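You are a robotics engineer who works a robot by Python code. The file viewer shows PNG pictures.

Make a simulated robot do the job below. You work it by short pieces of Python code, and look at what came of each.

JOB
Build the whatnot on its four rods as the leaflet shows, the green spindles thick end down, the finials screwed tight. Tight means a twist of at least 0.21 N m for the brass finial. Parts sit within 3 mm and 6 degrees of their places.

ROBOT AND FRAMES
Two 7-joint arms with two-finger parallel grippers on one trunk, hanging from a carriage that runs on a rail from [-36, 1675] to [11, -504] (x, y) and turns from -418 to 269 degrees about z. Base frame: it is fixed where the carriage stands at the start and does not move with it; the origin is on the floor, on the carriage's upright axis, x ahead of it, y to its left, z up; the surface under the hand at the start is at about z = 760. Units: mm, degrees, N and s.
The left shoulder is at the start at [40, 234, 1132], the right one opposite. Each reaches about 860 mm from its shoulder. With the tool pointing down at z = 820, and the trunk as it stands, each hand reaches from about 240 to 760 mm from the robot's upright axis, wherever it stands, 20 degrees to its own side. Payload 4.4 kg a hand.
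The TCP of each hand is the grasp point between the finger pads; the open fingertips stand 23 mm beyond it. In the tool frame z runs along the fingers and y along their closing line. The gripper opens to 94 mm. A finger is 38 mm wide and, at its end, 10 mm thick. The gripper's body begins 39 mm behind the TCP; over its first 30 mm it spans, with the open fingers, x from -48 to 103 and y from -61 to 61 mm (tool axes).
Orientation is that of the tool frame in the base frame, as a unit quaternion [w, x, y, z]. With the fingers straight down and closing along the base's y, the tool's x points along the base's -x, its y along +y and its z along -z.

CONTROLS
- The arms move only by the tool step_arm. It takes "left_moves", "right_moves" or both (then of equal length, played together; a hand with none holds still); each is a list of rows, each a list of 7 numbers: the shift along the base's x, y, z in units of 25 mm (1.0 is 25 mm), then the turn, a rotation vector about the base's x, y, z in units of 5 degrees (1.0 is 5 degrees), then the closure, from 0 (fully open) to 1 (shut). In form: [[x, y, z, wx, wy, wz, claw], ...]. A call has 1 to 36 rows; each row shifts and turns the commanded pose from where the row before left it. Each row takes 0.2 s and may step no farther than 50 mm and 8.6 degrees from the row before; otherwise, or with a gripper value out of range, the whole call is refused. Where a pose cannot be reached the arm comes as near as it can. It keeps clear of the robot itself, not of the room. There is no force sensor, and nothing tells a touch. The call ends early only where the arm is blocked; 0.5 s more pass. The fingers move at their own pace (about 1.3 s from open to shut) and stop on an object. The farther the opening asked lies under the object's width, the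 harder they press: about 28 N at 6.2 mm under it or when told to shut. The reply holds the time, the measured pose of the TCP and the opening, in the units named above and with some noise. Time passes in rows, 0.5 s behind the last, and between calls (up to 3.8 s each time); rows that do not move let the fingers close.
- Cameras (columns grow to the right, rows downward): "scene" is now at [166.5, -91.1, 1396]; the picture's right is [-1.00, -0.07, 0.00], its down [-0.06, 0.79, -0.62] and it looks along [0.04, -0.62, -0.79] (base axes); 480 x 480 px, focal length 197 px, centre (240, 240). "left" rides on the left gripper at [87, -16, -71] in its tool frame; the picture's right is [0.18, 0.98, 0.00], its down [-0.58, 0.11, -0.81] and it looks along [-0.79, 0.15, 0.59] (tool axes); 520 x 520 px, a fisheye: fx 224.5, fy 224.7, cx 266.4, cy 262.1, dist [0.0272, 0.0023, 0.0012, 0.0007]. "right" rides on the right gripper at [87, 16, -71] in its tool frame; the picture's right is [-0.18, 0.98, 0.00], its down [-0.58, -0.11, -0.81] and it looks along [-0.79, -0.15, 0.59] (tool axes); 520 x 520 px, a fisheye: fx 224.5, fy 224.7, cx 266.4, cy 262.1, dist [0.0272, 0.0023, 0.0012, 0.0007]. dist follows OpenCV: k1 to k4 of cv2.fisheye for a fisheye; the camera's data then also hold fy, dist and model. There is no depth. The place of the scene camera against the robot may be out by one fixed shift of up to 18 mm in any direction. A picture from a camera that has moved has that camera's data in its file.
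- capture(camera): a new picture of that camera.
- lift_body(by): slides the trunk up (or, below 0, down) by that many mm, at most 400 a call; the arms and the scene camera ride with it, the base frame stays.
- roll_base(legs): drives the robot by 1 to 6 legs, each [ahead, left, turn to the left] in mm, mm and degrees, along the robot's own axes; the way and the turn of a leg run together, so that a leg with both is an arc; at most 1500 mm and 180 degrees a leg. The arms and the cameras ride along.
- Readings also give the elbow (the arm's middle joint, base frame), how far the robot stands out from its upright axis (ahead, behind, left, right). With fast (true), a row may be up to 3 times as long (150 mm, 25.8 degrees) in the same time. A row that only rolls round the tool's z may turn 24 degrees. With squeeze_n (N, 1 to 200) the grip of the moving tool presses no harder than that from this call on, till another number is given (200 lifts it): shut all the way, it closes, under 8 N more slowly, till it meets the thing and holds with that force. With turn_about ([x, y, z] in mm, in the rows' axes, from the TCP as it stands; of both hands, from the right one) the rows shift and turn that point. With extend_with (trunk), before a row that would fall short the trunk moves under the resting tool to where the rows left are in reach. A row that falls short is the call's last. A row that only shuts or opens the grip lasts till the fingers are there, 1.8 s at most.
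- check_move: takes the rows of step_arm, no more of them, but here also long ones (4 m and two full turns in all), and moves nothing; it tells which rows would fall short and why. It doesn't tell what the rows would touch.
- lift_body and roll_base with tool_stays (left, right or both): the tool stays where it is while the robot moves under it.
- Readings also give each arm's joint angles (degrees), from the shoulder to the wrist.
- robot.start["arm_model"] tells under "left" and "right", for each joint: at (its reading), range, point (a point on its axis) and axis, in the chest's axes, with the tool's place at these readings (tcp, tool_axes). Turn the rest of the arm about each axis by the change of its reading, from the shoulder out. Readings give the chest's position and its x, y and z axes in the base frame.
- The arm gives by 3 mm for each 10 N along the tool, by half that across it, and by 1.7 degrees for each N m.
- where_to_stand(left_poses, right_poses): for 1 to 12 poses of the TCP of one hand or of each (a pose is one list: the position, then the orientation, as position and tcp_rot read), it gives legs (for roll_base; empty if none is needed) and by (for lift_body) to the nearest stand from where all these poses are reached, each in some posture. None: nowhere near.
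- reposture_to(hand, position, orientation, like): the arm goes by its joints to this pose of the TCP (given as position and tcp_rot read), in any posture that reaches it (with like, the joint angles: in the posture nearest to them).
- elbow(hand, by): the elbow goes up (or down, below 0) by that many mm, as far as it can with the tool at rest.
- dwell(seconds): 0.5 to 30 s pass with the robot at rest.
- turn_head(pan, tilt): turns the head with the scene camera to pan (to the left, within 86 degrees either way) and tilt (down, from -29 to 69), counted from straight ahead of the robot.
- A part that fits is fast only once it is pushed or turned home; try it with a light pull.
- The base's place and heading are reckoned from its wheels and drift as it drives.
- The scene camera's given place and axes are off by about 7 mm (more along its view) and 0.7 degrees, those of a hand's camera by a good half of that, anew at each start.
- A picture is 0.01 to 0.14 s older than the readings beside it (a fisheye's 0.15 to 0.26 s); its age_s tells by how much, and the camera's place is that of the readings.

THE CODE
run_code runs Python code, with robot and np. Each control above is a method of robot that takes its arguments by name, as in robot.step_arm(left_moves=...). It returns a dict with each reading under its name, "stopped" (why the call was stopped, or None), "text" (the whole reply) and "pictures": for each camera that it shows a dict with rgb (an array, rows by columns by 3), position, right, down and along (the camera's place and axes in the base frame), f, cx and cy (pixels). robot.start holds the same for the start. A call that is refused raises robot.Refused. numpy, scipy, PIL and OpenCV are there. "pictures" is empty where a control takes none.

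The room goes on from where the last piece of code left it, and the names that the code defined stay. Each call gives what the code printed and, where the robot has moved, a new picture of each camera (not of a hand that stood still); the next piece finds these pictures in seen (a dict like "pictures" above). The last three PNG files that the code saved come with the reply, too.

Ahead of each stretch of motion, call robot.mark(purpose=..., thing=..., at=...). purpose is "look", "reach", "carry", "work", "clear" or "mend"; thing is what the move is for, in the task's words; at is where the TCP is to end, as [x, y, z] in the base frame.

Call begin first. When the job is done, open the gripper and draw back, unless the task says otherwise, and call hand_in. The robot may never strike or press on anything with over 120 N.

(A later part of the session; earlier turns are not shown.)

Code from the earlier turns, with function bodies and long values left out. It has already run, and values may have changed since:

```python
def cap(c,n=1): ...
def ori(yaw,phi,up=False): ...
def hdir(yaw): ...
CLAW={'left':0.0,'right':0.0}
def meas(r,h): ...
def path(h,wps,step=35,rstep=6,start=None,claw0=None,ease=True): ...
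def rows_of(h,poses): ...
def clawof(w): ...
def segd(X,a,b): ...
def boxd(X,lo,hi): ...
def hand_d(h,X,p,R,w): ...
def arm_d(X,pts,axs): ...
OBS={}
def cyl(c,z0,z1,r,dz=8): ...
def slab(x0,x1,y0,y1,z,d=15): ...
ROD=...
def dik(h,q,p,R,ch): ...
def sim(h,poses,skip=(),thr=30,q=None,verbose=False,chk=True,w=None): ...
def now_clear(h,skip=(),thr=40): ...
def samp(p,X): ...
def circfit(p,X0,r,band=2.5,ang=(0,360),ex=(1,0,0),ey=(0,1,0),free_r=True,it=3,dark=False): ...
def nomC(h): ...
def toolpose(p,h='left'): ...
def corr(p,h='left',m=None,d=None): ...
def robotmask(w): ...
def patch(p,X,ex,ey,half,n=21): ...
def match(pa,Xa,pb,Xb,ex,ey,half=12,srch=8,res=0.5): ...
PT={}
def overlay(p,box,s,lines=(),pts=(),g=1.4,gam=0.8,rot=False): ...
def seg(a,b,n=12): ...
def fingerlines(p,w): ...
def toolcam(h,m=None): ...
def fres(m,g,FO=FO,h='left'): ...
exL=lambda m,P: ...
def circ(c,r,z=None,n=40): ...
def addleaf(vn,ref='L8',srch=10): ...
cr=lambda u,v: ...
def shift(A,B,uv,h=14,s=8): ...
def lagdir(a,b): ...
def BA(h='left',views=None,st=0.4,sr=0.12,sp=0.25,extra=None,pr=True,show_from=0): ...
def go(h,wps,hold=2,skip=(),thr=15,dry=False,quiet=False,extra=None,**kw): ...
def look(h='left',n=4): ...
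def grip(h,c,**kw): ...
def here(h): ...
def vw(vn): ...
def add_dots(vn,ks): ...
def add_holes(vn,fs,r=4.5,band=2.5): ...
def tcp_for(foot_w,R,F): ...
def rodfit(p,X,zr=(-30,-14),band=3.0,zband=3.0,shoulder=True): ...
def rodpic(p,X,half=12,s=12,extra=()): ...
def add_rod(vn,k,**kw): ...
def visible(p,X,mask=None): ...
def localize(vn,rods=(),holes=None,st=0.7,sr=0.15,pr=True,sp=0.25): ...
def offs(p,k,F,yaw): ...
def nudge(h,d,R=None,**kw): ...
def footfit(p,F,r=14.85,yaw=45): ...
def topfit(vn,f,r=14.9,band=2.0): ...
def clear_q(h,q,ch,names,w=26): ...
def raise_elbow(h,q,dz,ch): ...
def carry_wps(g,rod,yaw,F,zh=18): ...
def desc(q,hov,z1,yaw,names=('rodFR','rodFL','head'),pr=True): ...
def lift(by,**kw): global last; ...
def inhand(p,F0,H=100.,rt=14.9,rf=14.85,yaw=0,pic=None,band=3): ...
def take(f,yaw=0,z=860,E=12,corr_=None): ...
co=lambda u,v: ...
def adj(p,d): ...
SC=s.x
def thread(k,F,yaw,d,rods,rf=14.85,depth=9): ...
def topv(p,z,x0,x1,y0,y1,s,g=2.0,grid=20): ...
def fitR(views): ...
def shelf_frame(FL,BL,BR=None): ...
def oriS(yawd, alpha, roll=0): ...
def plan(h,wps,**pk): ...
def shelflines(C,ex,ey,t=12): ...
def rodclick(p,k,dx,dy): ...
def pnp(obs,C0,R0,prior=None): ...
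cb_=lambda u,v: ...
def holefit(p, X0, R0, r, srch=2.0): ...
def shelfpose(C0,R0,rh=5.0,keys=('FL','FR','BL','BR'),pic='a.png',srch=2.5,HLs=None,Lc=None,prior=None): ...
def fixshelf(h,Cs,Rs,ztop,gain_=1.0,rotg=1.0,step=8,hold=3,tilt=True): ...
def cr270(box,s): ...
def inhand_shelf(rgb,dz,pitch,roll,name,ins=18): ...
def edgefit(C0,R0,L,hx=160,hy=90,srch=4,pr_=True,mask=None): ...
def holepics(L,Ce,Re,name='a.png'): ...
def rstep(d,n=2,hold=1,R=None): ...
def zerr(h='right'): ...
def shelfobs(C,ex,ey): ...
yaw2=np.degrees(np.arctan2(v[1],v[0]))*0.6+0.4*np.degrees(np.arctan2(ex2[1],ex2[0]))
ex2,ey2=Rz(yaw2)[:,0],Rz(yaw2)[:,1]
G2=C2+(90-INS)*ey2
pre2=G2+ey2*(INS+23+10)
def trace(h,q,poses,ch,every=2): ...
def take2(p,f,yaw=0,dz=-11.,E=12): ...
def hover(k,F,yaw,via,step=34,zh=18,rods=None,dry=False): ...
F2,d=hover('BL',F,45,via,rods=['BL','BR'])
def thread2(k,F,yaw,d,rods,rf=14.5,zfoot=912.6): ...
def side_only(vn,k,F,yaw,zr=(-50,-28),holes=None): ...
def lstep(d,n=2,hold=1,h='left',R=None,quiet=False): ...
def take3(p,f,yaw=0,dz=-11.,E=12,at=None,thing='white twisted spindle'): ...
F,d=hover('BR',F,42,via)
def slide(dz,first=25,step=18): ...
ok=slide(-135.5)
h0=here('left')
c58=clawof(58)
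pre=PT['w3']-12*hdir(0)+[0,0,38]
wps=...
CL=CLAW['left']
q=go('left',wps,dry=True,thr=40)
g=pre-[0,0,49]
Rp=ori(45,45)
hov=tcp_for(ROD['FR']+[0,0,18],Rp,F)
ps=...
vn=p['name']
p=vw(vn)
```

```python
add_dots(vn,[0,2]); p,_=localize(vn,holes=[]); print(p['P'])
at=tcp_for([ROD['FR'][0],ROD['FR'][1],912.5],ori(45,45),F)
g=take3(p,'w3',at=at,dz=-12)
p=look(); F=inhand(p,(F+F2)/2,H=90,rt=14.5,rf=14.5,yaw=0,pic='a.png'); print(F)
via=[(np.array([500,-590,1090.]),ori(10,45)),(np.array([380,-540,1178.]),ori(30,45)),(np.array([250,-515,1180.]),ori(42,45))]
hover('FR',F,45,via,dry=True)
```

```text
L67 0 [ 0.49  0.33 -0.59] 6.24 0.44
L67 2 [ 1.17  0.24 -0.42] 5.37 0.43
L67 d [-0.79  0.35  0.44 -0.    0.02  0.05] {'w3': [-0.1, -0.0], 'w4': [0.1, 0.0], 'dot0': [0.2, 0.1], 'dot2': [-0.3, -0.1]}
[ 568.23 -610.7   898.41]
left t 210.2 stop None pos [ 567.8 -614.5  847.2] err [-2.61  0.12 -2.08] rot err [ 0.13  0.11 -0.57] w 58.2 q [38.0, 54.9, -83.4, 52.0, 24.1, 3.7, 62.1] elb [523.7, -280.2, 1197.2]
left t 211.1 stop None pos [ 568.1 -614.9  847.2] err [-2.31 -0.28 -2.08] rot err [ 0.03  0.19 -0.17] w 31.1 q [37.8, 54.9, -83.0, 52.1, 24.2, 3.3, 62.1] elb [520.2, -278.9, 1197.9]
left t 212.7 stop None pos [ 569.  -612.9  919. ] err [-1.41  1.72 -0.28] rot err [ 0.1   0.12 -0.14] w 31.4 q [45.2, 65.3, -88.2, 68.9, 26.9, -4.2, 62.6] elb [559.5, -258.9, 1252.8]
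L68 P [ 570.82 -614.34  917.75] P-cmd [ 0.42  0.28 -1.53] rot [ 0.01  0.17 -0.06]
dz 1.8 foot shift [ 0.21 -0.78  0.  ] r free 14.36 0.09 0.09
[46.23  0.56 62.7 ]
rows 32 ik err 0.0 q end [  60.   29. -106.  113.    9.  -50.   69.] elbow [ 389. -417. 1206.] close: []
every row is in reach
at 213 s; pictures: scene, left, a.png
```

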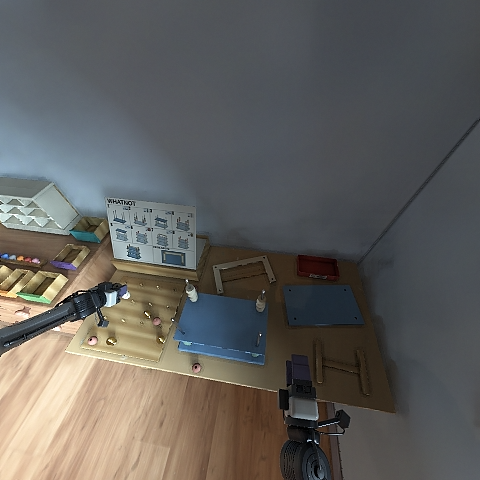

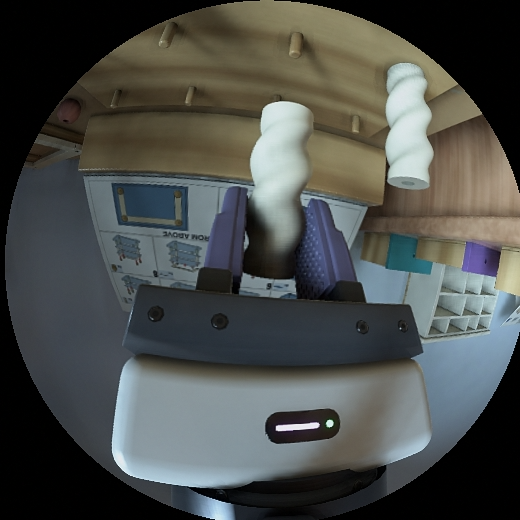

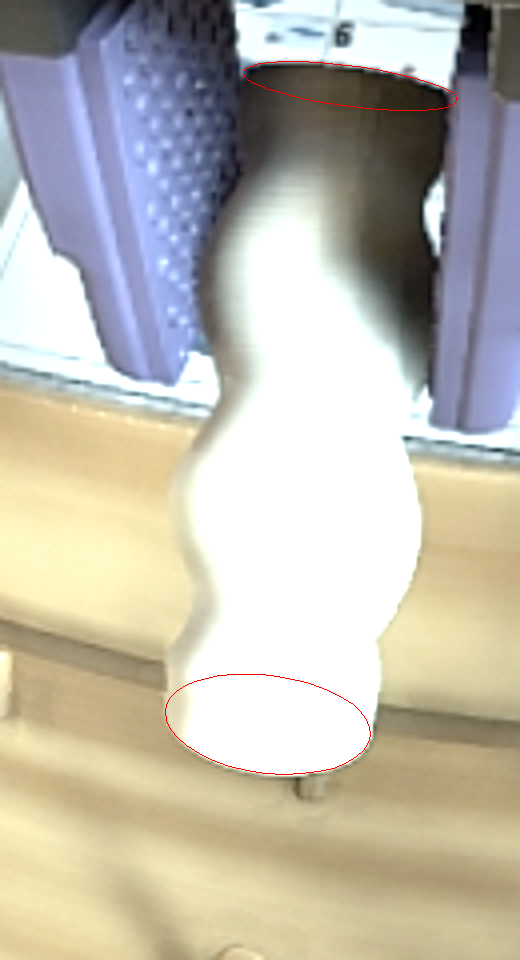

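```python
F,d=hover('FR',F,45,via,rods=['FR','BR'])
print(F, zerr('left'))
```

```text
left t 218.4 stop None pos [  -3.9 -502.8 1158.2] err [-2.    1.91 -1.22] rot err [-0.09 -0.12 -0.14] w 31.4 q [76.2, 31.4, -97.0, 130.4, 31.5, -64.1, 66.0] elb [402.7, -450.9, 1299.9]
L69 P [  -3.51 -501.99 1159.09] P-cmd [-1.61  2.72 -0.33] rot [ 0.07 -0.01 -0.2 ]
L69 d [ 1.03 -1.21 -0.77 -0.13 -0.07 -0.1 ] {'s2FL': [0.1, 0.1], 'rodFR': [0.2, -0.0], 'rodBR': [-0.2, -0.1]}
dz 0.2 foot shift [0.22 0.29 0.  ] r free 14.57 0.09 0.1
foot-rod [-1.39  1.46 17.7 ] depth -0.05 side 2.01
[46.35  0.51 62.3 ] -1.2207198714604601
at 218 s; pictures: scene, left, a.png
```

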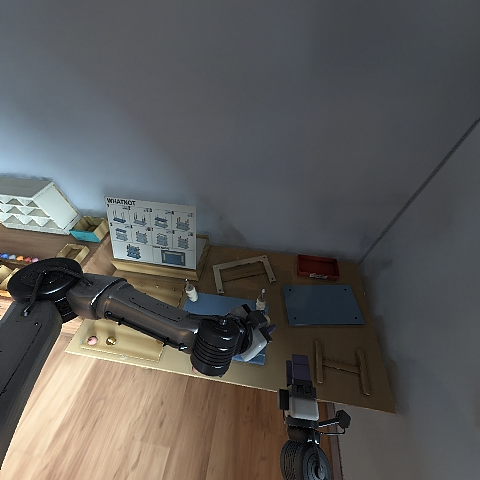

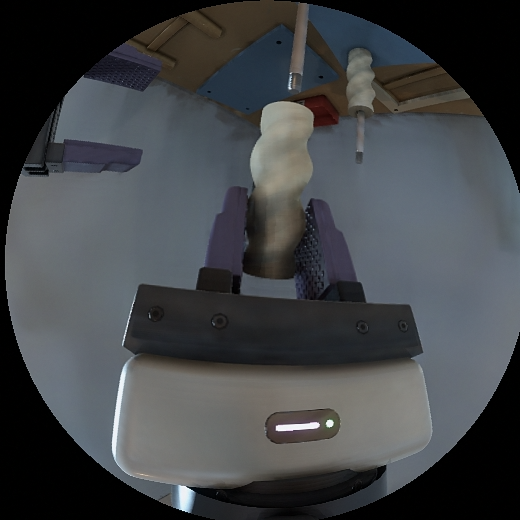

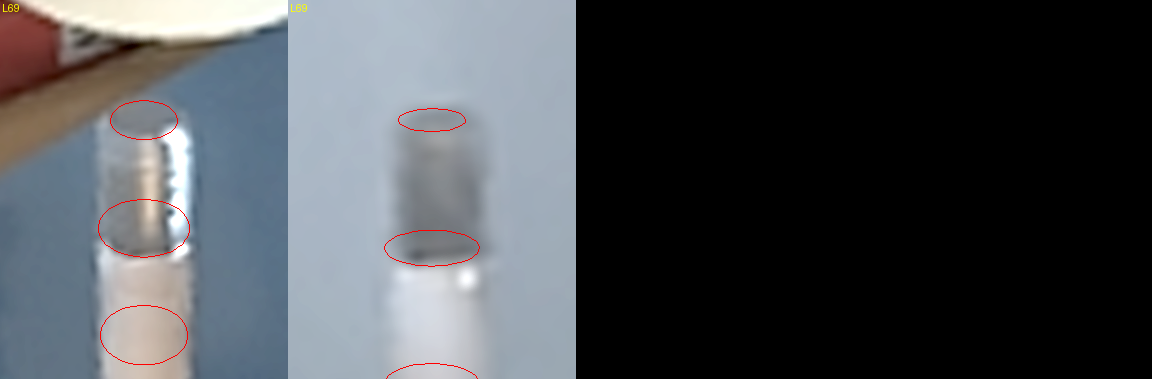

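```python
def thread3(k,F,yaw,d,rods,rf=14.5,zfoot=912.6):
    nudge('left',[-d[0],-d[1],7-d[2]],step=8)
    p=look(); p,ims=localize(p['name'],rods); d=offs(p,k,F,yaw)
    if np.hypot(*d[:2])>1.7: print('not aligned'); return False
    z0=zerr('left')
    nudge('left',[-0.7*d[0],-0.7*d[1],-8-d[2]],step=6,hold=2)
    p=look(); s,rr,e=footfit(p,F,r=rf,yaw=yaw)
    if np.linalg.norm(s)>1.6 or zerr('left')-z0>3: print('not on'); return False
    dd=side_only(p['name'],k,F,yaw); sd=dd@hdir(yaw+90); c=-0.8*sd*hdir(yaw+90); z0=(z0+zerr('left'))/2
    lstep([c[0],c[1],-17-dd[2]],n=2,hold=2)
    p=look(); s,rr,e=footfit(p,F,r=rf,yaw=yaw); dd=side_only(p['name'],k,F,yaw)
    if dd[2]>-14.5: print('caught'); return False
    ok=slide(zfoot-(ROD[k][2]+dd[2]))
    p=look(); s,rr,e=footfit(p,F,r=rf,yaw=yaw); print('foot z',(p['P']+p['R']@F)[2])
    return ok
ok=thread3('FR',F,45,d,['FR','BR'],zfoot=912.8); print(ok,zerr('left'))
```

```text
left t 219.3 stop None pos [  -3.  -503.8 1146.6] err [-2.49  2.37 -2.12] rot err [-0.09 -0.12 -0.14] w 31.4 q [74.9, 31.6, -97.6, 129.4, 30.1, -63.1, 65.6] elb [403.4, -448.7, 1291.5]
L70 P [  -1.85 -505.56 1147.95] P-cmd [-1.35  0.61 -0.77] rot [ 0.04 -0.09 -0.22]
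L70 d [ 0.41  0.59 -0.79 -0.02  0.   -0.02] {'rh4': [0.0, 0.1], 's2FL': [-0.1, -0.0], 'rodFR': [0.0, -0.1], 'rodBR': [0.0, 0.1]}
foot-rod [-0.34 -0.2   6.53] depth 0.38 side 0.1
left t 220.6 stop None pos [  -2.9 -504.5 1131.9] err [-2.63  1.53 -2.3 ] rot err [ 0.24 -0.19 -0.42] w 31.4 q [73.2, 31.6, -98.2, 128.4, 28.3, -62.2, 65.4] elb [401.9, -444.0, 1283.6]
L71 P [  -2.22 -504.95 1133.79] P-cmd [-1.95  1.08 -0.41] rot [ 0.2  -0.01 -0.34]
foot moved in hand [ 0.06 -0.    0.  ] 14.44 0.07
L71 d [ 0.47 -0.16 -0.21 -0.01 -0.17  0.08] {'s2BL': [-0.0, -0.0], 's2FL': [0.1, -0.0]}
rod seen - map [-0.69  0.49  0.  ] foot - rod seen [ 0.16 -0.69 -7.09] depth 0.38 side -0.6
left t 221.5 stop None pos [  -3.5 -503.7 1129.4] err [-2.89  1.99  5.12] rot err [-0.4  -0.14 -0.27] w 31.4 q [73.0, 31.4, -99.1, 128.2, 26.6, -62.0, 66.1] elb [400.6, -448.0, 1283.2]
L72 P [  -3.48 -504.21 1129.31] P-cmd [-2.87  1.48  5.03] rot [-0.32  0.07 -0.2 ]
foot moved in hand [0.29 0.34 0.  ] 14.62 0.07
L72 d [ 0.38 -0.5  -0.32 -0.14 -0.21 -0.03] {'rh3': [-2.0, 0.2], 's2BL': [0.4, -0.0], 's2FL': [0.3, -0.2]}
rod seen - map [-1.31  0.91  0.  ] foot - rod seen [ -0.26  -1.04 -11.58] depth 0.92 side -0.55
caught
False 5.1165965804314055
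at 222 s; pictures: scene, left
```

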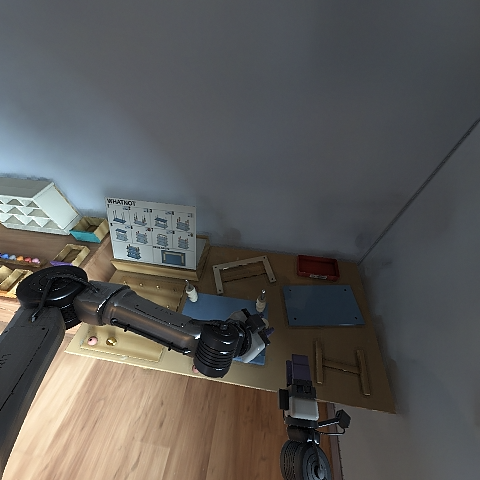

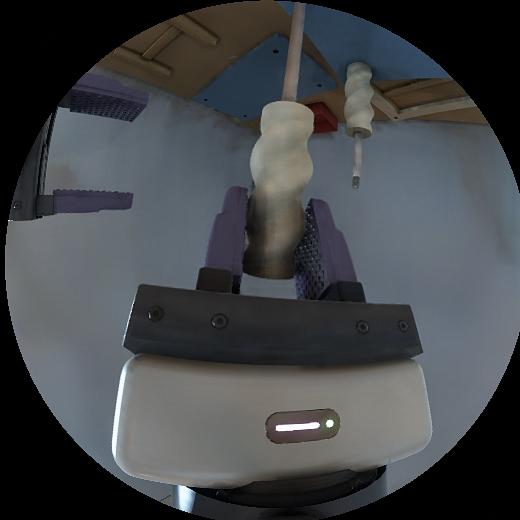

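```python
robot.mark(purpose='mend',thing='white twisted spindle',at=[float(x) for x in here('left')])
lstep([0.1,1.0,4.5],n=1,hold=2)
p=look(); dd=side_only(p['name'],'FR',F,45,holes=['s2BL','s2FL','rh4']); print(zerr('left')); footfit(vw(p['name']),F,r=14.5,yaw=45)
```

```text
left t 222.3 stop None pos [  -2.2 -502.8 1126.9] err [-1.69  1.89 -1.88] rot err [-0.15 -0.19 -0.37] w 31.4 q [72.9, 31.3, -99.1, 128.2, 26.8, -62.0, 66.1] elb [398.9, -447.8, 1281.8]
L73 P [  -2.21 -503.94 1128.21] P-cmd [-1.7   0.75 -0.57] rot [-0.18 -0.08 -0.2 ]
L73 d [ 0.05 -0.39  0.27 -0.15  0.02  0.06] {'s2FL': [0.1, 0.1]}
rod seen - map [-0.61  0.43  0.  ] foot - rod seen [ -0.09  -0.03 -12.1 ] depth 0.08 side 0.04
-1.8834034195685945
foot moved in hand [0.27 0.36 0.  ] 14.62 0.08
at 222 s; pictures: scene
```

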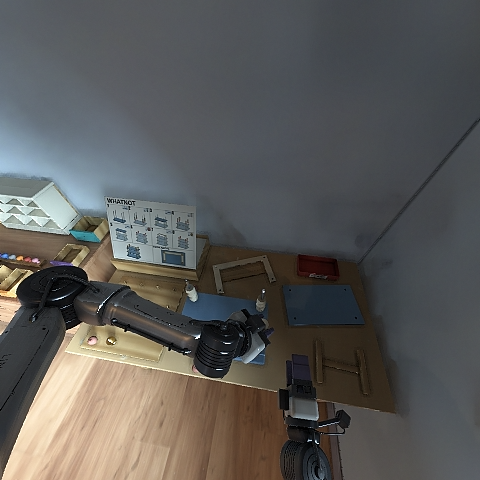

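```python
robot.mark(purpose='carry',thing='white twisted spindle',at=[float(x) for x in here('left')+[0,0,-139]])
lstep([0,0,-6],n=1,hold=0)
if zerr('left')<0.8:
    ok=slide(-139+6+0.3); print(ok,zerr('left'))
p=look(); print('foot z',(p['P']+p['R']@F)[2]); footfit(p,F,r=14.5,yaw=45)
```

```text
left t 222.8 stop None pos [  -2.7 -502.4 1123.4] err [-2.19  2.29  0.62] rot err [-0.01 -0.14 -0.32] w 31.4 q [72.2, 31.4, -99.3, 127.7, 26.1, -61.7, 66.1] elb [401.4, -444.9, 1275.5]
left t 223.9 stop None pos [  -3.9 -502.6 1096.5] err [-3.39  2.09 -1.28] rot err [ 0.06 -0.15 -0.5 ] w 31.4 q [69.2, 31.2, -100.2, 125.5, 22.8, -59.9, 65.8] elb [400.4, -440.3, 1260.4]
left t 225.6 stop None pos [  -2.7 -502.7  989. ] err [-2.19  1.99 -1.08] rot err [-0.25  0.04 -0.37] w 31.4 q [58.6, 29.5, -104.3, 113.6, 9.2, -50.8, 67.8] elb [393.4, -413.0, 1202.3]
True -1.0834034195687536
L74 P [  -1.59 -504.44  989.26] P-cmd [-1.08  0.26 -0.82] rot [-0.26  0.12 -0.28]
foot z 912.4949551415343
foot moved in hand [0.27 0.41 0.  ] 14.54 0.07
at 226 s; pictures: scene, left
```

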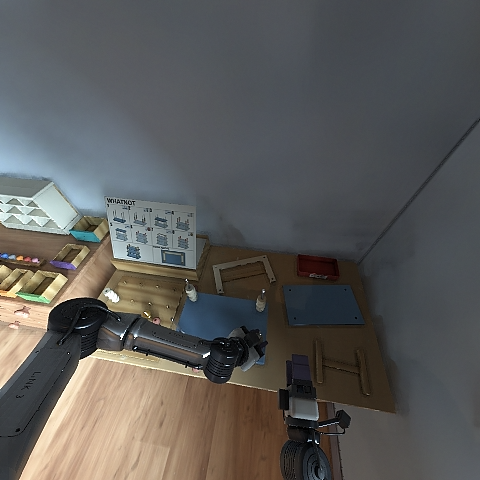

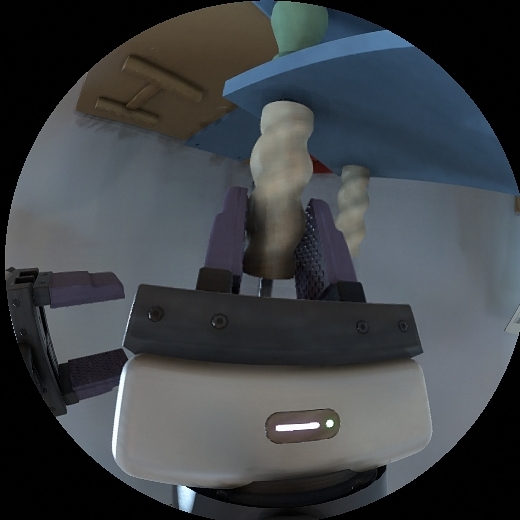

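```python
OBS['wFR']=OBS['wBL']+[ROD['FR'][0]-ROD['BL'][0],ROD['FR'][1]-ROD['BL'][1],0]
h0=here('left')
for yw,y2 in [(-8,55),(0,45),(0,30),(0,15)]:
    pre=PT['w4']-12*hdir(yw)+[0,0,38]
    wps=[(h0-22*hdir(45)+[0,0,30],None,c58,15),(h0-30*hdir(45)+[0,0,118],None),(np.array([230,-520,1130.]),ori(35,45)),(np.array([440,-570,1085.]),ori(12,45)),(pre+[-25,0,50],ori(yw,45)),(pre,ori(yw,45),None,20),(pre-[0,0,49],None)]
    CL=CLAW['left']; CLAW['left']=c58
    q=go('left',wps,dry=True,thr=40); CLAW['left']=CL
    g=pre-[0,0,49]
    Rp=ori(y2,45); hov=tcp_for(ROD['FL']+[0,0,18],Rp,F)
    ps=path('left',[(g+[0,0,70],None),(np.array([540,-570,1090.]),ori(y2*0.3,45)),(np.array([400,-520,1170.]),ori(y2*0.8,45)),(hov+[28,0,8],Rp),(hov,None),(hov-[0,0,170],None)],start=(g,ori(yw,45)),claw0=1.0)
    q=sim('left',ps[:-6],q=q,skip=['rodFL','w4'],thr=40,chk=False,w=31)
    sim('left',ps[-6:],q=q,skip=['rodFL','w4'],thr=40,chk=False,w=31)
```

```text
rows 32 ik err 0.0 q end [ 43.  51. -94.  33.  23.  13.  77.] elbow [ 507. -301. 1192.] close: [((11.8, 0), ('finger', 'wFR')), ((12.5, 31), ('finger', 'w4')), ((16.9, 0), ('box', 'rodFR')), ((21.8, 0), ('body', 'rodFR')), ((23.4, 13), ('finger', 'rodFL')), ((24.8, 0), ('finger', 'rodFR')), ((28.5, 29), ('body', 'w4')), ((31.6, 31), ('cam', 'bD')), ((33.4, 31), ('cam', 'f3')), ((34.0, 0), ('body', 'wFR'))]
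every row is in reach
rows 17 ik err 0.0 q end [ 106.   79. -128.  130.   81.  -26.   -5.] elbow [ 598. -224. 1391.] close: []
rows 6 ik err 0.0 q end [  68.   66. -115.  115.   35.  -11.   28.] elbow [ 566. -287. 1306.] close: []
rows 32 ik err 0.0 q end [  48.   47. -118.   23.   42.   27.   72.] elbow [ 488. -322. 1186.] close: [((11.8, 0), ('finger', 'wFR')), ((12.3, 28), ('finger', 'w4')), ((16.9, 0), ('box', 'rodFR')), ((21.8, 0), ('body', 'rodFR')), ((23.4, 13), ('finger', 'rodFL')), ((24.8, 0), ('finger', 'rodFR')), ((28.4, 31), ('body', 'w4')), ((28.6, 31), ('cam', 'bD')), ((34.0, 0), ('body', 'wFR'))]
every row is in reach
rows 17 ik err 0.1 q end [ 111.   79. -134.  134.   57.  -27.   25.] elbow [ 598. -226. 1397.] close: []
rows 6 ik err 0.0 q end [  67.   66. -116.  118.    6.  -19.   63.] elbow [ 565. -287. 1302.] close: []
rows 32 ik err 0.0 q end [  48.   47. -118.   23.   42.   27.   72.] elbow [ 488. -322. 1186.] close: [((11.8, 0), ('finger', 'wFR')), ((12.3, 28), ('finger', 'w4')), ((16.9, 0), ('box', 'rodFR')), ((21.8, 0), ('body', 'rodFR')), ((23.4, 13), ('finger', 'rodFL')), ((24.8, 0), ('finger', 'rodFR')), ((28.4, 31), ('body', 'w4')), ((28.6, 31), ('cam', 'bD')), ((34.0, 0), ('body', 'wFR'))]
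every row is in reach
rows 17 ik err 0.0 q end [ 112.   76. -137.  139.   32.  -37.   61.] elbow [ 593. -240. 1404.] close: []
rows 6 ik err 0.0 q end [  74.   62. -127.  122.  -10.  -36.   92.] elbow [ 553. -314. 1312.] close: []
rows 32 ik err 0.0 q end [  48.   47. -118.   23.   42.   27.   72.] elbow [ 488. -322. 1186.] close: [((11.8, 0), ('finger', 'wFR')), ((12.3, 28), ('finger', 'w4')), ((16.9, 0), ('box', 'rodFR')), ((21.8, 0), ('body', 'rodFR')), ((23.4, 13), ('finger', 'rodFL')), ((24.8, 0), ('finger', 'rodFR')), ((28.4, 31), ('body', 'w4')), ((28.6, 31), ('cam', 'bD')), ((34.0, 0), ('body', 'wFR'))]
every row is in reach
rows 17 ik err 0.0 q end [ 105.   72. -131.  143.   23.  -53.   81.] elbow [ 585. -264. 1399.] close: []
rows 6 ik err 0.0 q end [  75.   57. -130.  124.   -9.  -53.  105.] elbow [ 536. -339. 1308.] close: []
at 226 s; pictures: scene
```

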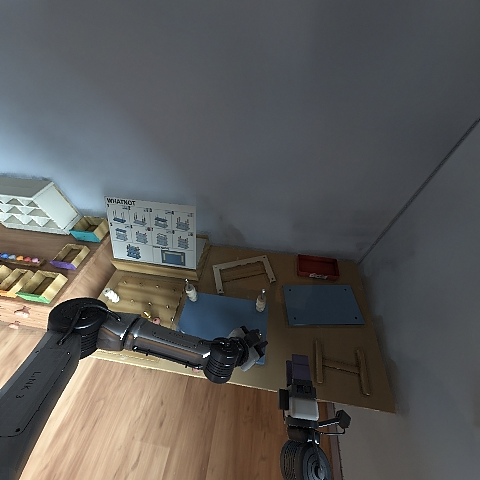

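```python
yw=-8; pre=PT['w4']-12*hdir(yw)+[0,0,38]
wps=[(h0-22*hdir(45)+[0,0,30],None,c58,15),(h0-30*hdir(45)+[0,0,118],None),(np.array([230,-520,1140.]),ori(35,45)),(np.array([440,-565,1110.]),ori(12,45)),(pre+[0,0,150],ori(yw,45))]
robot.mark(purpose='clear',thing='white twisted spindle',at=[float(x) for x in wps[1][0]])
grip('left',c58)
go('left',wps[:2],hold=0,ease=False)
robot.mark(purpose='reach',thing='white twisted spindle',at=[float(x) for x in pre-[0,0,49]])
go('left',wps[2:],step=38,hold=0)
r=lift(-150); print(r['chest position'],r['right_elbow'])
p=look(); vn=p['name']; topfit(vn,'w4',r=14.5,band=3.5)
p=vw(vn); overlay(p,(200,60,480,260),3,[circ(PT['w4'],14.5)],g=1.2,rot=True).save('a.png')
```

```text
left t 226.6 stop None pos [  -3.2 -502.6  987.7] err [-2.69  2.09 -2.38] rot err [-0.25  0.04 -0.37] w 58.1 q [58.3, 29.5, -104.3, 113.6, 9.0, -50.9, 67.8] elb [388.1, -412.2, 1197.0]
left t 228.3 stop None pos [  18.1 -482.2 1105.1] err [-2.6   1.28 -2.98] rot err [-0.17 -0.04 -0.25] w 58.1 q [68.9, 34.9, -100.4, 131.3, 21.3, -62.0, 66.5] elb [421.7, -426.3, 1262.7]
left t 232.7 stop None pos [ 650.  -610.4 1046.9] err [-2.29  0.49 -2.35] rot err [-0.08 -0.17 -0.12] w 58.1 q [74.7, 77.6, -110.6, 76.4, 72.6, -10.6, 26.8] elb [595.8, -231.5, 1345.9]
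lift None [   0.2    1.1 -153.2] [('left', array([-1.79,  1.49, -1.95])), ('right', array([2.47, 0.58, 1.89]))]
[2.3, -83.3, 1234.1] [-344.5, -46.0, 883.9]
L75 P [ 651.76 -611.41  897.8 ] P-cmd [-0.53 -0.51 -1.45] rot [-0.17 -0.12 -0.06]
L75 w4 [1.73 0.06 0.  ] 14.99 0.56
at 235 s; pictures: scene, right, left, a.png
```

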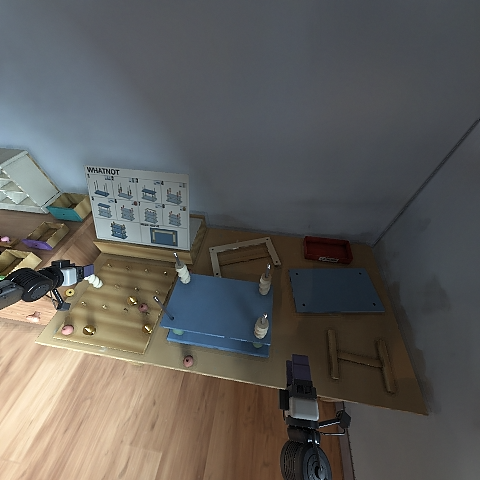

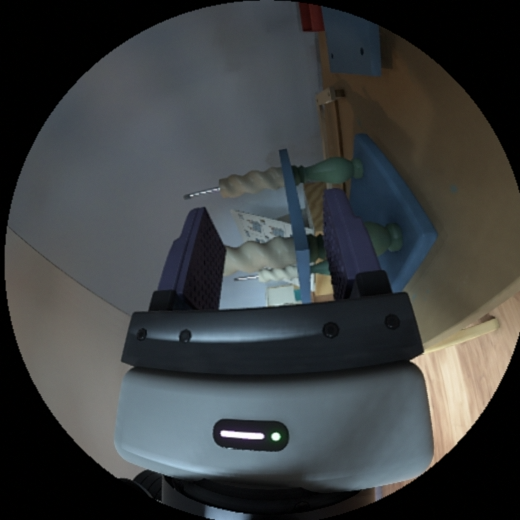

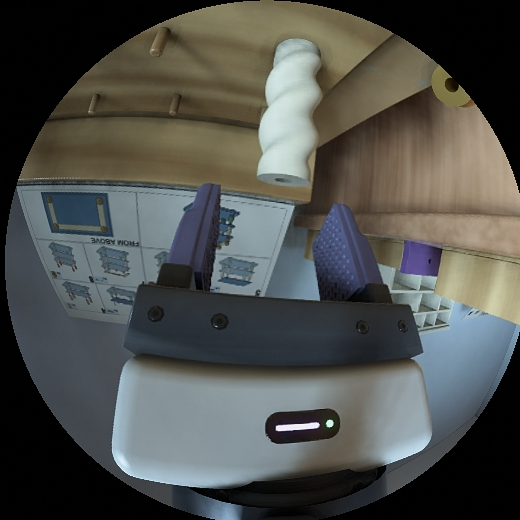

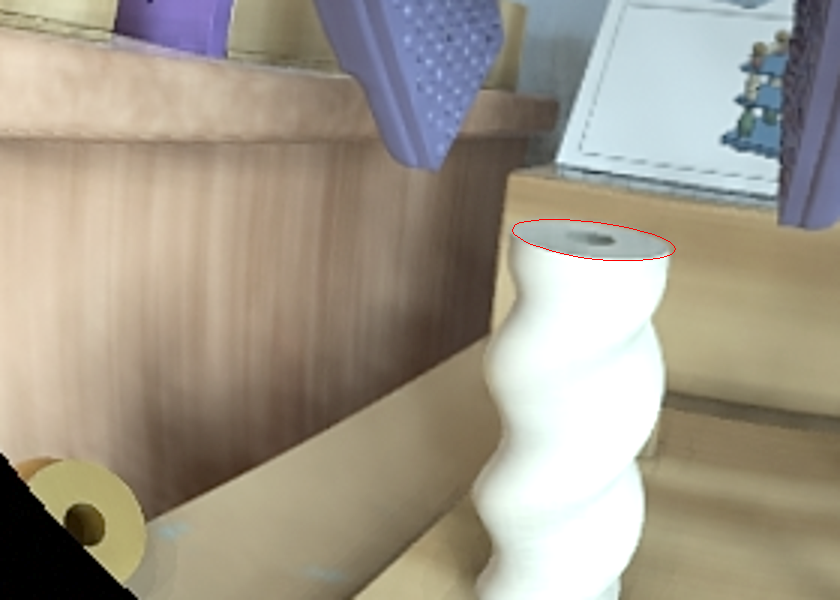

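```python
add_dots(vn,[0,2]); p,_=localize(vn,holes=[]); print(p['P'])
at=tcp_for([ROD['FL'][0],ROD['FL'][1],912.5],ori(55,45),F)
g=take3(p,'w4',yaw=yw,at=at,dz=-11.5)
p=look(); F=inhand(p,F2,H=90,rt=14.5,rf=14.5,yaw=yw,pic='a.png'); print(F)
via=[(np.array([560,-580,1080.]),ori(15,45)),(np.array([400,-520,1170.]),ori(45,45))]
hover('FL',F,55,via,dry=True)
```

```text
L75 0 [ 1.47 -0.23  0.4 ] 5.25 0.45
L75 2 [ 2.2  -0.22  0.39] 5.15 0.29
L75 d [-1.68 -0.19 -0.04  0.05 -0.04 -0.06] {'w4': [-0.0, 0.0], 'dot0': [0.2, -0.0], 'dot2': [-0.3, -0.1]}
[ 650.08 -611.6   897.76]
left t 236.3 stop None pos [ 654.  -611.   848.3] err [-1.61 -1.11 -2.34] rot err [-0.16 -0.16 -0.3 ] w 58.1 q [71.1, 72.8, -114.9, 69.8, 70.5, -3.2, 32.2] elb [584.2, -253.2, 1176.6]
left t 237.2 stop None pos [ 653.5 -610.1  848.3] err [-2.11 -0.21 -2.34] rot err [-0.09 -0.02 -0.18] w 31.2 q [71.0, 72.7, -114.9, 69.7, 70.6, -3.1, 32.2] elb [584.2, -253.2, 1176.6]
left t 238.9 stop None pos [ 654.  -609.4  918.3] err [-1.61  0.49 -2.34] rot err [-0.08 -0.17 -0.12] w 31.2 q [81.3, 79.4, -114.6, 78.3, 76.6, -12.9, 22.7] elb [596.7, -221.2, 1206.7]
L76 P [ 654.45 -609.81  919.86] P-cmd [-1.15  0.08 -0.77] rot [-0.14 -0.16 -0.06]
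dz -1.2 foot shift [-0.03 -1.13  0.  ] r free 14.38 0.13 0.11
[46.67  0.21 64.56]
rows 26 ik err 0.0 q end [  85.   77. -110.  130.   71.  -27.    3.] elbow [ 594. -239. 1215.] close: []
every row is in reach
at 239 s; pictures: scene, left, a.png
```

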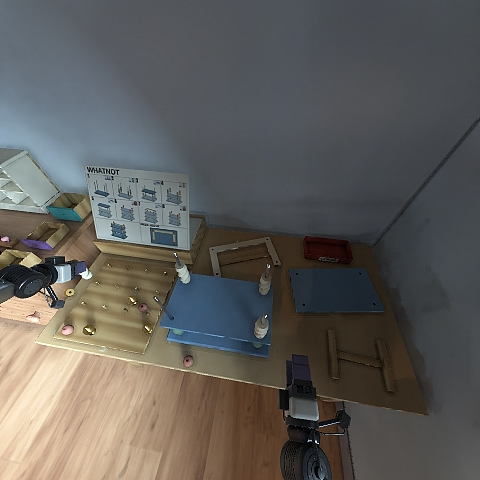

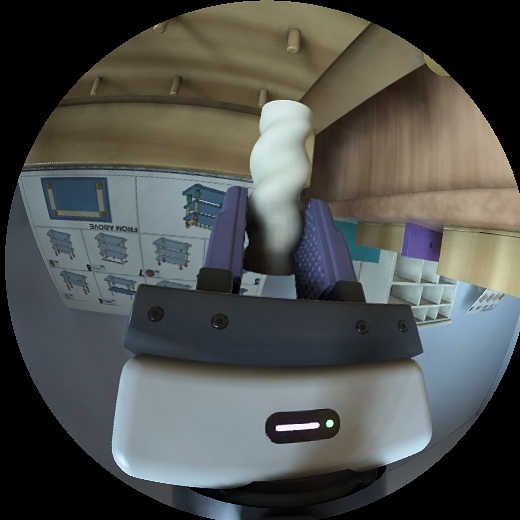

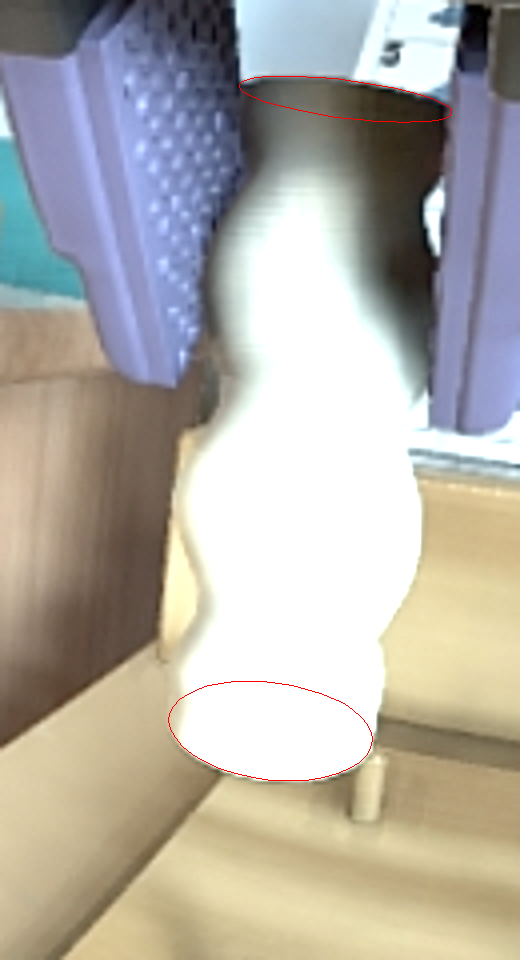

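```python
F,d=hover('FL',F,55,via,rods=['FL','BR','FR'])
print(F, zerr('left'))
```

```text
left t 243.2 stop None pos [ 259.7 -500.3 1160.1] err [-1.1  -0.43 -2.37] rot err [-0.21  0.01 -0.53] w 31.2 q [103.2, 80.5, -96.2, 134.2, 97.4, -48.2, -1.7] elb [596.1, -222.1, 1251.0]
L77 P [ 259.6  -499.8  1160.86] P-cmd [-1.2   0.07 -1.6 ] rot [-0.25  0.15 -0.44]
L77 d [ 0.39 -2.39  0.33 -0.05 -0.16  0.03] {'rodFL': [0.1, 0.1], 'rodBR': [0.0, -0.1], 'rodFR': [0.0, -0.0]}
dz 0.3 foot shift [0.37 0.27 0.  ] r free 14.64 0.09 0.09
foot-rod [-1.57 -2.69 17.66] depth 2.83 side -1.3
[46.78  0.19 64.02] -2.3650437227870498
at 243 s; pictures: scene, left, a.png
```

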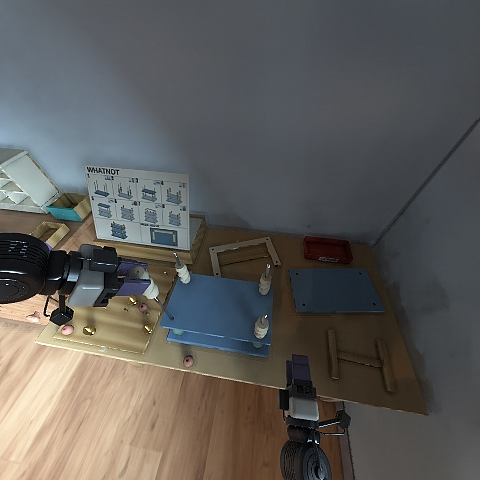

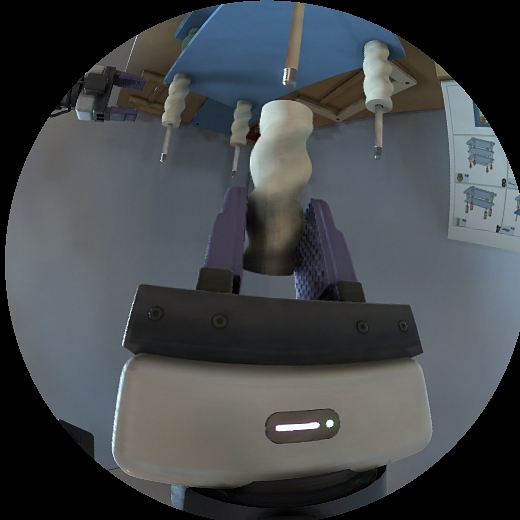

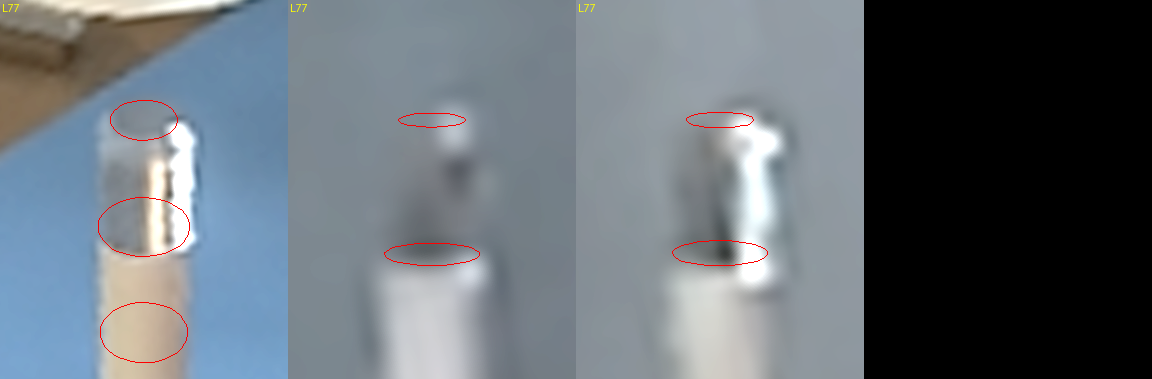

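```python
rods=['FL','BL','BR','FR']
p,ims=localize('L77',rods); d=offs(p,'FL',F,55)
def side_only2(vn,k,F,yaw,rods,zr=(-50,-28),rf=14.5):
    p,_=localize(vn,rods,holes=[],pr=True)
    X,rr=rodfit(p,ROD[k],zr=zr,shoulder=False)
    f=p['P']+p['R']@F; Xf,r2,e=circfit(p,f,rf,band=2,ang=(90-yaw-75,90-yaw+65),free_r=False)
    print('rod seen - map',X-ROD[k],'foot - rod seen',(Xf-X),'depth',round((Xf-X)@hdir(yaw),2),'side',round((Xf-X)@hdir(yaw+90),2)); return Xf-X
k='FL'; yaw=55
nudge('left',[-d[0],-d[1],7-d[2]],step=8)
p=look(); p,ims=localize(p['name'],rods); d=offs(p,k,F,yaw)
if np.hypot(*d[:2])<1.7:
    z0=zerr('left')
    nudge('left',[-0.7*d[0],-0.7*d[1],-8-d[2]],step=6,hold=2)
    p=look(); s,rr,e=footfit(p,F,r=14.5,yaw=yaw); dd=side_only2(p['name'],k,F,yaw,['BL','BR','FR']); print(z0,zerr('left'))
```

```text
L77 d [ 0.4  -2.31  0.19 -0.   -0.12  0.06] {'rodFL': [0.1, 0.1], 'rodBR': [0.0, -0.1], 'rodFR': [0.0, -0.0], 'rodBL': [0.0, -0.1]}
foot-rod [-1.6  -2.55 17.52] depth 2.78 side -1.17
left t 244.1 stop None pos [ 260.7 -497.1 1149.2] err [-1.7   0.21 -2.75] rot err [-0.32 -0.03 -0.49] w 31.2 q [101.8, 81.2, -96.8, 134.9, 95.8, -47.1, -1.8] elb [602.9, -215.4, 1249.8]
L78 P [ 261.45 -497.59 1150.54] P-cmd [-0.95 -0.28 -1.41] rot [-0.16  0.15 -0.32]
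L78 d [ 0.7  -0.95 -0.53  0.04 -0.06  0.  ] {'rodFL': [0.1, 0.0], 'rodBL': [-0.1, -0.1], 'rodBR': [0.0, -0.1], 'rodFR': [0.0, 0.1]}
foot-rod [0.47 1.19 6.48] depth -1.07 side 0.71
left t 245.4 stop None pos [ 260.3 -497.4 1135.3] err [-1.77  0.75 -2.17] rot err [-0.32 -0.03 -0.49] w 31.2 q [100.0, 81.2, -97.7, 135.0, 93.7, -45.3, -1.9] elb [599.1, -215.2, 1244.8]
L79 P [ 260.61 -497.25 1135.5 ] P-cmd [-1.46  0.9  -1.97] rot [-0.21  0.07 -0.34]
foot moved in hand [-0.1  -0.09  0.  ] 14.63 0.09
L79 d [ 1.13 -0.93  0.41 -0.21 -0.02  0.15] {'rodBL': [0.1, 0.0], 'rodBR': [-0.2, 0.2], 'rodFR': [0.2, -0.1]}
rod seen - map [-0.35  0.36  0.  ] foot - rod seen [ 0.54  0.81 -7.59] depth -0.91 side 0.36
-2.7453387321252194 -2.166168184786102
at 245 s; pictures: scene, left
```

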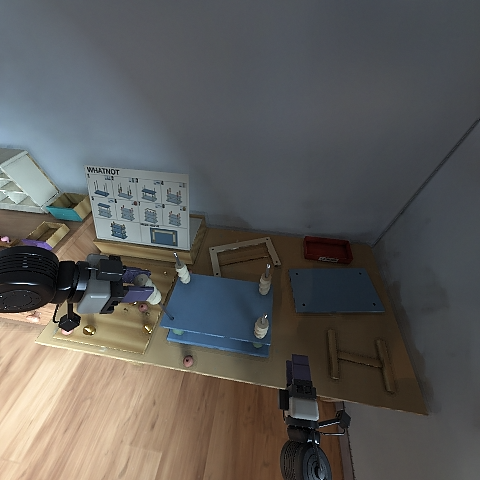

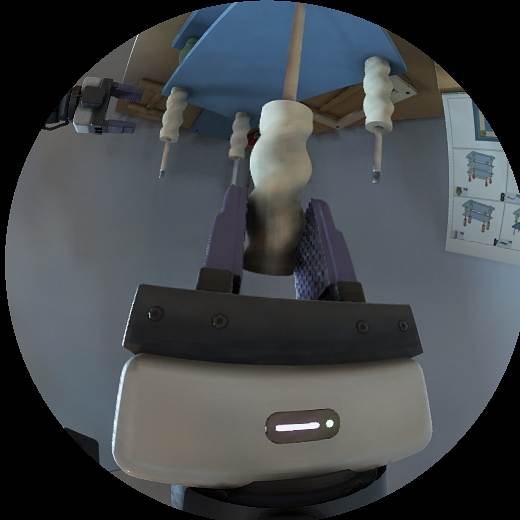

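```python
lstep([-0.4,-0.7,-8.5],n=2,hold=2)
p=look(); s,rr,e=footfit(p,F,r=14.5,yaw=yaw); dd=side_only2(p['name'],k,F,yaw,['BL','BR','FR']); print(zerr('left'))
if dd[2]<-14.3 and zerr('left')<0:
    ok=slide(912.8-(ROD[k][2]+dd[2])); print(ok)
    p=look(); s,rr,e=footfit(p,F,r=14.5,yaw=yaw); print('foot z',(p['P']+p['R']@F)[2])
```

```text
left t 246.3 stop None pos [ 258.6 -496.2 1126.4] err [-3.07  2.65 -2.57] rot err [-0.21  0.01 -0.53] w 31.2 q [98.8, 81.0, -98.3, 135.0, 92.2, -44.2, -1.5] elb [602.8, -220.6, 1243.6]
L80 P [ 258.02 -498.22 1127.27] P-cmd [-3.66  0.63 -1.7 ] rot [-0.22  0.18 -0.43]
foot moved in hand [-0.1  -0.12  0.  ] 14.64 0.09
L80 d [ 2.46 -0.59 -0.5  -0.14  0.09  0.19] {'rodBL': [0.2, -0.1], 'rodBR': [-0.2, 1.4], 'rodFR': [0.2, -0.3]}
rod seen - map [-0.53  0.53  0.  ] foot - rod seen [ -0.84   0.08 -16.7 ] depth 0.64 side 0.54
-2.5661681847859654
left t 247.5 stop None pos [ 259.  -497.  1100.8] err [-2.67  1.85 -3.17] rot err [-0.32 -0.03 -0.49] w 31.2 q [95.6, 80.8, -99.9, 134.9, 88.3, -41.1, -1.3] elb [600.6, -221.1, 1237.8]
left t 249.7 stop None pos [ 258.3 -498.9  990.5] err [-3.37 -0.05 -2.76] rot err [-0.32 -0.03 -0.49] w 31.2 q [82.7, 77.3, -107.8, 130.3, 70.0, -27.2, 2.4] elb [590.5, -240.5, 1210.8]
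True
L81 P [ 259.76 -498.61  991.26] P-cmd [-1.92  0.24 -2.  ] rot [-0.25  0.   -0.3 ]
foot moved in hand [ 0.01 -0.05  0.  ] 14.52 0.12
foot z 912.9430093585707
at 250 s; pictures: scene, left
```

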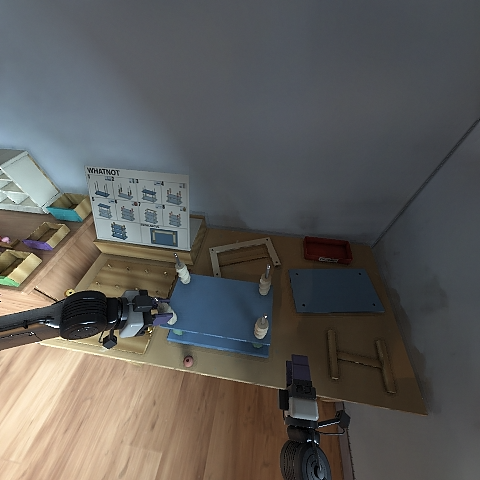

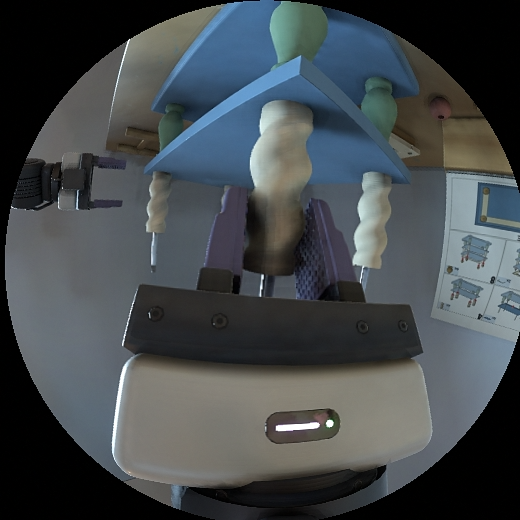

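```python
OBS['wFL']=OBS['wBL']+[ROD['FL'][0]-ROD['BL'][0],ROD['FL'][1]-ROD['BL'][1],0]
h0=here('left'); W=np.array([126.6,-562.7,1228.6])
wl=[(h0-22*hdir(55)+[0,0,30],None,c58,15),(h0-30*hdir(55)+[0,0,118],None),(np.array([230,-520,1190.]),ori(30,62)),(W,ori(0,85))]
CL=CLAW['left']; CLAW['left']=c58
q=go('left',wl,dry=True,thr=40); CLAW['left']=CL
R2=oriS(yaw2,8)
wr=[(np.array([-190,-500,900.]),oriS(7,8),clawof(74)),(np.array([-290,-600,850.]),R2),(pre2,R2,None,15),(G2,R2)]
ps=plan('right',wr)
q=sim('right',ps,thr=30,verbose=True)
```

```text
rows 20 ik err 0.0 q end [114.  36. -95. 108. 106. -91.  72.] elbow [ 426. -424. 1363.] close: [((11.3, 0), ('finger', 'wFL')), ((17.1, 0), ('box', 'rodFL')), ((21.4, 0), ('body', 'rodFL')), ((22.6, 1), ('finger', 'rodFL')), ((37.2, 0), ('body', 'wFL'))]
every row is in reach
0 [-121.69 -448.75  920.46] [-15.  23. -39. 129. -62. -43. -23.] [-360.  -55.  889.] 0.0
1 [-146.95 -467.69  912.57] [-13.  27. -36. 128. -56. -42. -23.] [-385.  -69.  897.] 0.0
2 [-172.2  -486.63  904.68] [-11.  31. -34. 126. -51. -40. -22.] [-408.  -84.  906.] 0.0
3 [-196.27 -506.48  895.8 ] [ -9.  34. -32. 123. -47. -37. -20.] [-427.  -98.  916.] 0.0
4 [-217.97 -528.17  884.96] [ -7.  35. -30. 119. -45. -33. -17.] [-437. -109.  921.] 0.0
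5 [-239.66 -549.87  874.11] [ -5.  36. -29. 114. -45. -28. -15.] [-444. -120.  925.] 0.0
6 [-261.35 -571.56  863.26] [ -3.  37. -27. 109. -45. -23. -12.] [-447. -131.  927.] 0.0
7 [-283.04 -593.25  852.42] [ -1.  37. -25. 103. -46. -18. -10.] [-446. -142.  928.] 0.0
8 [-291.3  -606.44  842.69] [ -0.  35. -24.  99. -47. -14.  -9.] [-439. -150.  923.] 0.0
9 [-294.38 -616.37  833.39] [  1.  33. -23.  96. -49. -12.  -9.] [-429. -155.  917.] 0.0
10 [-297.46 -626.29  824.09] [  2.  31. -21.  93. -51.  -9.  -8.] [-417. -161.  911.] 0.0
11 [-299.67 -638.38  815.71] [  3.  29. -20.  89. -52.  -6.  -8.] [-405. -170.  906.] 0.0
12 [-293.83 -670.4   815.71] [  9.  27. -22.  84. -52.  -5.  -8.] [-395. -201.  906.] 0.0
13 [-290.92 -686.4   815.71] [ 11.  26. -22.  81. -52.  -5.  -9.] [-388. -216.  907.] 0.0
rows 14 ik err 0.0 q end [ 11.  26. -22.  81. -52.  -5.  -9.] elbow [-388. -216.  907.] close: [((-1.3, 11), ('body', 'stand')), ((1.1, 13), ('finger', 'shelf2')), ((3.1, 13), ('finger', 'table')), ((3.8, 11), ('body', 'table')), ((4.7, 13), ('wrist', 'stand')), ((9.4, 11), ('box', 'stand')), ((9.8, 9), ('finger', 'stand')), ((12.7, 11), ('cam', 'stand')), ((16.6, 11), ('wrist', 'table')), ((19.2, 11), ('flange', 'stand')), ((22.7, 11), ('bracket', 'stand')), ((23.7, 13), ('body', 'shelf2')), ((25.3, 6), ('elbow', 'wall')), ((27.9, 12), ('flange', 'table')), ((28.3, 13), ('fore', 'stand')), ((29.3, 6), ('upper', 'wall'))]
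every row is in reach
at 250 s; pictures: scene
```

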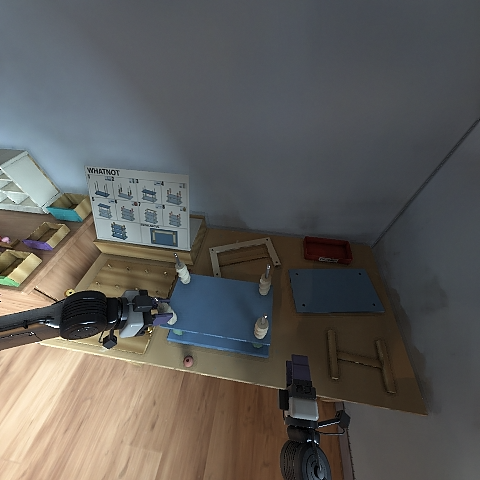

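```python
Sx=cap('scene',8); S=adj(Sx,SC)
im=topv(S,782,-500,-100,-900,-380,2); im.save('a.png')
X=OBS['stand']; print(np.unique(X[:,0].round(-1)))
import PIL.ImageDraw as ID
```

```text
[-430. -420. -410. -400. -390. -380. -370. -360. -350. -340. -330. -320. -310. -300. -290. -280. -270. -260. -250.]
at 250 s; pictures: a.png
```

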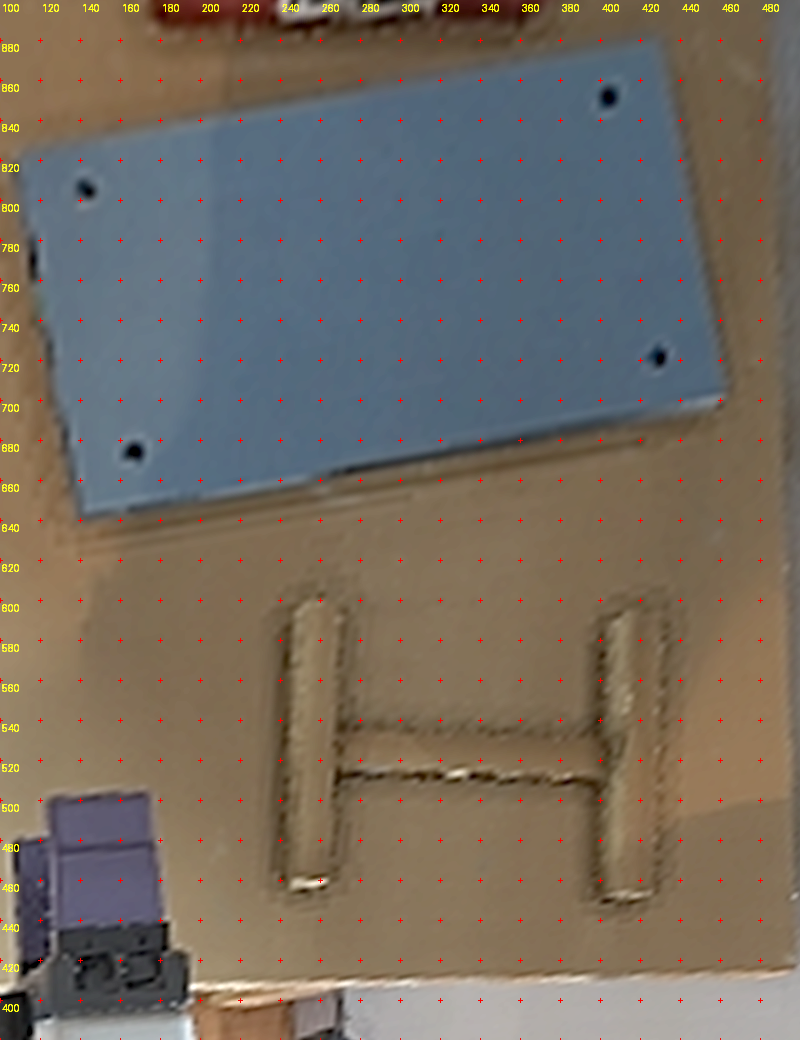

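```python
R2=oriS(yaw2,9); c76=clawof(76)
pre2b=G2+50*ey2
wr=[(np.array([-160,-550,905.]),oriS(6,8),c76),(np.array([-255,-628,868.]),R2),(pre2b+[4,0,22],R2,None,22),(pre2b,R2,None,12),(G2,R2)]
ps=plan('right',wr)
q=sim('right',ps,thr=30,verbose=True)
```

```text
0 [-116.12 -454.79  921.58] [-14.  22. -39. 128. -62. -44. -24.] [-353.  -61.  886.] 0.0
1 [-130.23 -485.82  915.94] [-10.  23. -37. 126. -55. -43. -25.] [-365.  -88.  886.] 0.0
2 [-144.33 -516.86  910.3 ] [ -5.  25. -36. 123. -49. -42. -26.] [-376. -115.  889.] 0.0
3 [-158.44 -547.89  904.66] [ -1.  27. -35. 119. -43. -41. -27.] [-387. -142.  894.] 0.0
4 [-183.5  -569.33  894.89] [  1.  30. -34. 115. -40. -37. -25.] [-405. -153.  903.] 0.0
5 [-209.07 -590.33  884.93] [  3.  32. -32. 111. -38. -32. -22.] [-419. -164.  912.] 0.0
6 [-234.64 -611.32  874.97] [  5.  34. -31. 106. -36. -26. -21.] [-430. -175.  921.] 0.0
7 [-258.24 -628.27  864.44] [  6.  35. -30. 101. -36. -21. -19.] [-436. -182.  926.] 0.0
8 [-275.63 -632.4   852.09] [  5.  35. -28.  98. -38. -17. -17.] [-435. -179.  924.] 0.0
9 [-293.01 -636.53  839.75] [  5.  34. -25.  94. -40. -13. -16.] [-431. -176.  921.] 0.0
10 [-297.66 -637.21  827.98] [  4.  32. -23.  92. -42. -10. -16.] [-421. -173.  915.] 0.0
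11 [-299.77 -637.21  816.32] [  3.  30. -21.  90. -44.  -7. -16.] [-410. -170.  908.] 0.0
12 [-294.02 -669.4   815.71] [  9.  28. -23.  84. -44.  -6. -16.] [-399. -201.  909.] 0.0
13 [-290.92 -686.4   815.71] [ 12.  27. -23.  81. -44.  -6. -16.] [-393. -218.  910.] 0.0
rows 14 ik err 0.0 q end [ 12.  27. -23.  81. -44.  -6. -16.] elbow [-393. -218.  910.] close: [((0.5, 11), ('body', 'stand')), ((1.7, 13), ('finger', 'table')), ((1.9, 13), ('finger', 'shelf2')), ((4.5, 12), ('body', 'table')), ((7.9, 13), ('wrist', 'stand')), ((10.6, 12), ('box', 'stand')), ((14.6, 11), ('cam', 'stand')), ((15.9, 9), ('finger', 'stand')), ((19.9, 13), ('wrist', 'table')), ((21.2, 11), ('flange', 'stand')), ((24.2, 13), ('body', 'shelf2')), ((24.6, 11), ('bracket', 'stand')), ((29.4, 12), ('flange', 'table'))]
every row is in reach
at 250 s; pictures: scene
```

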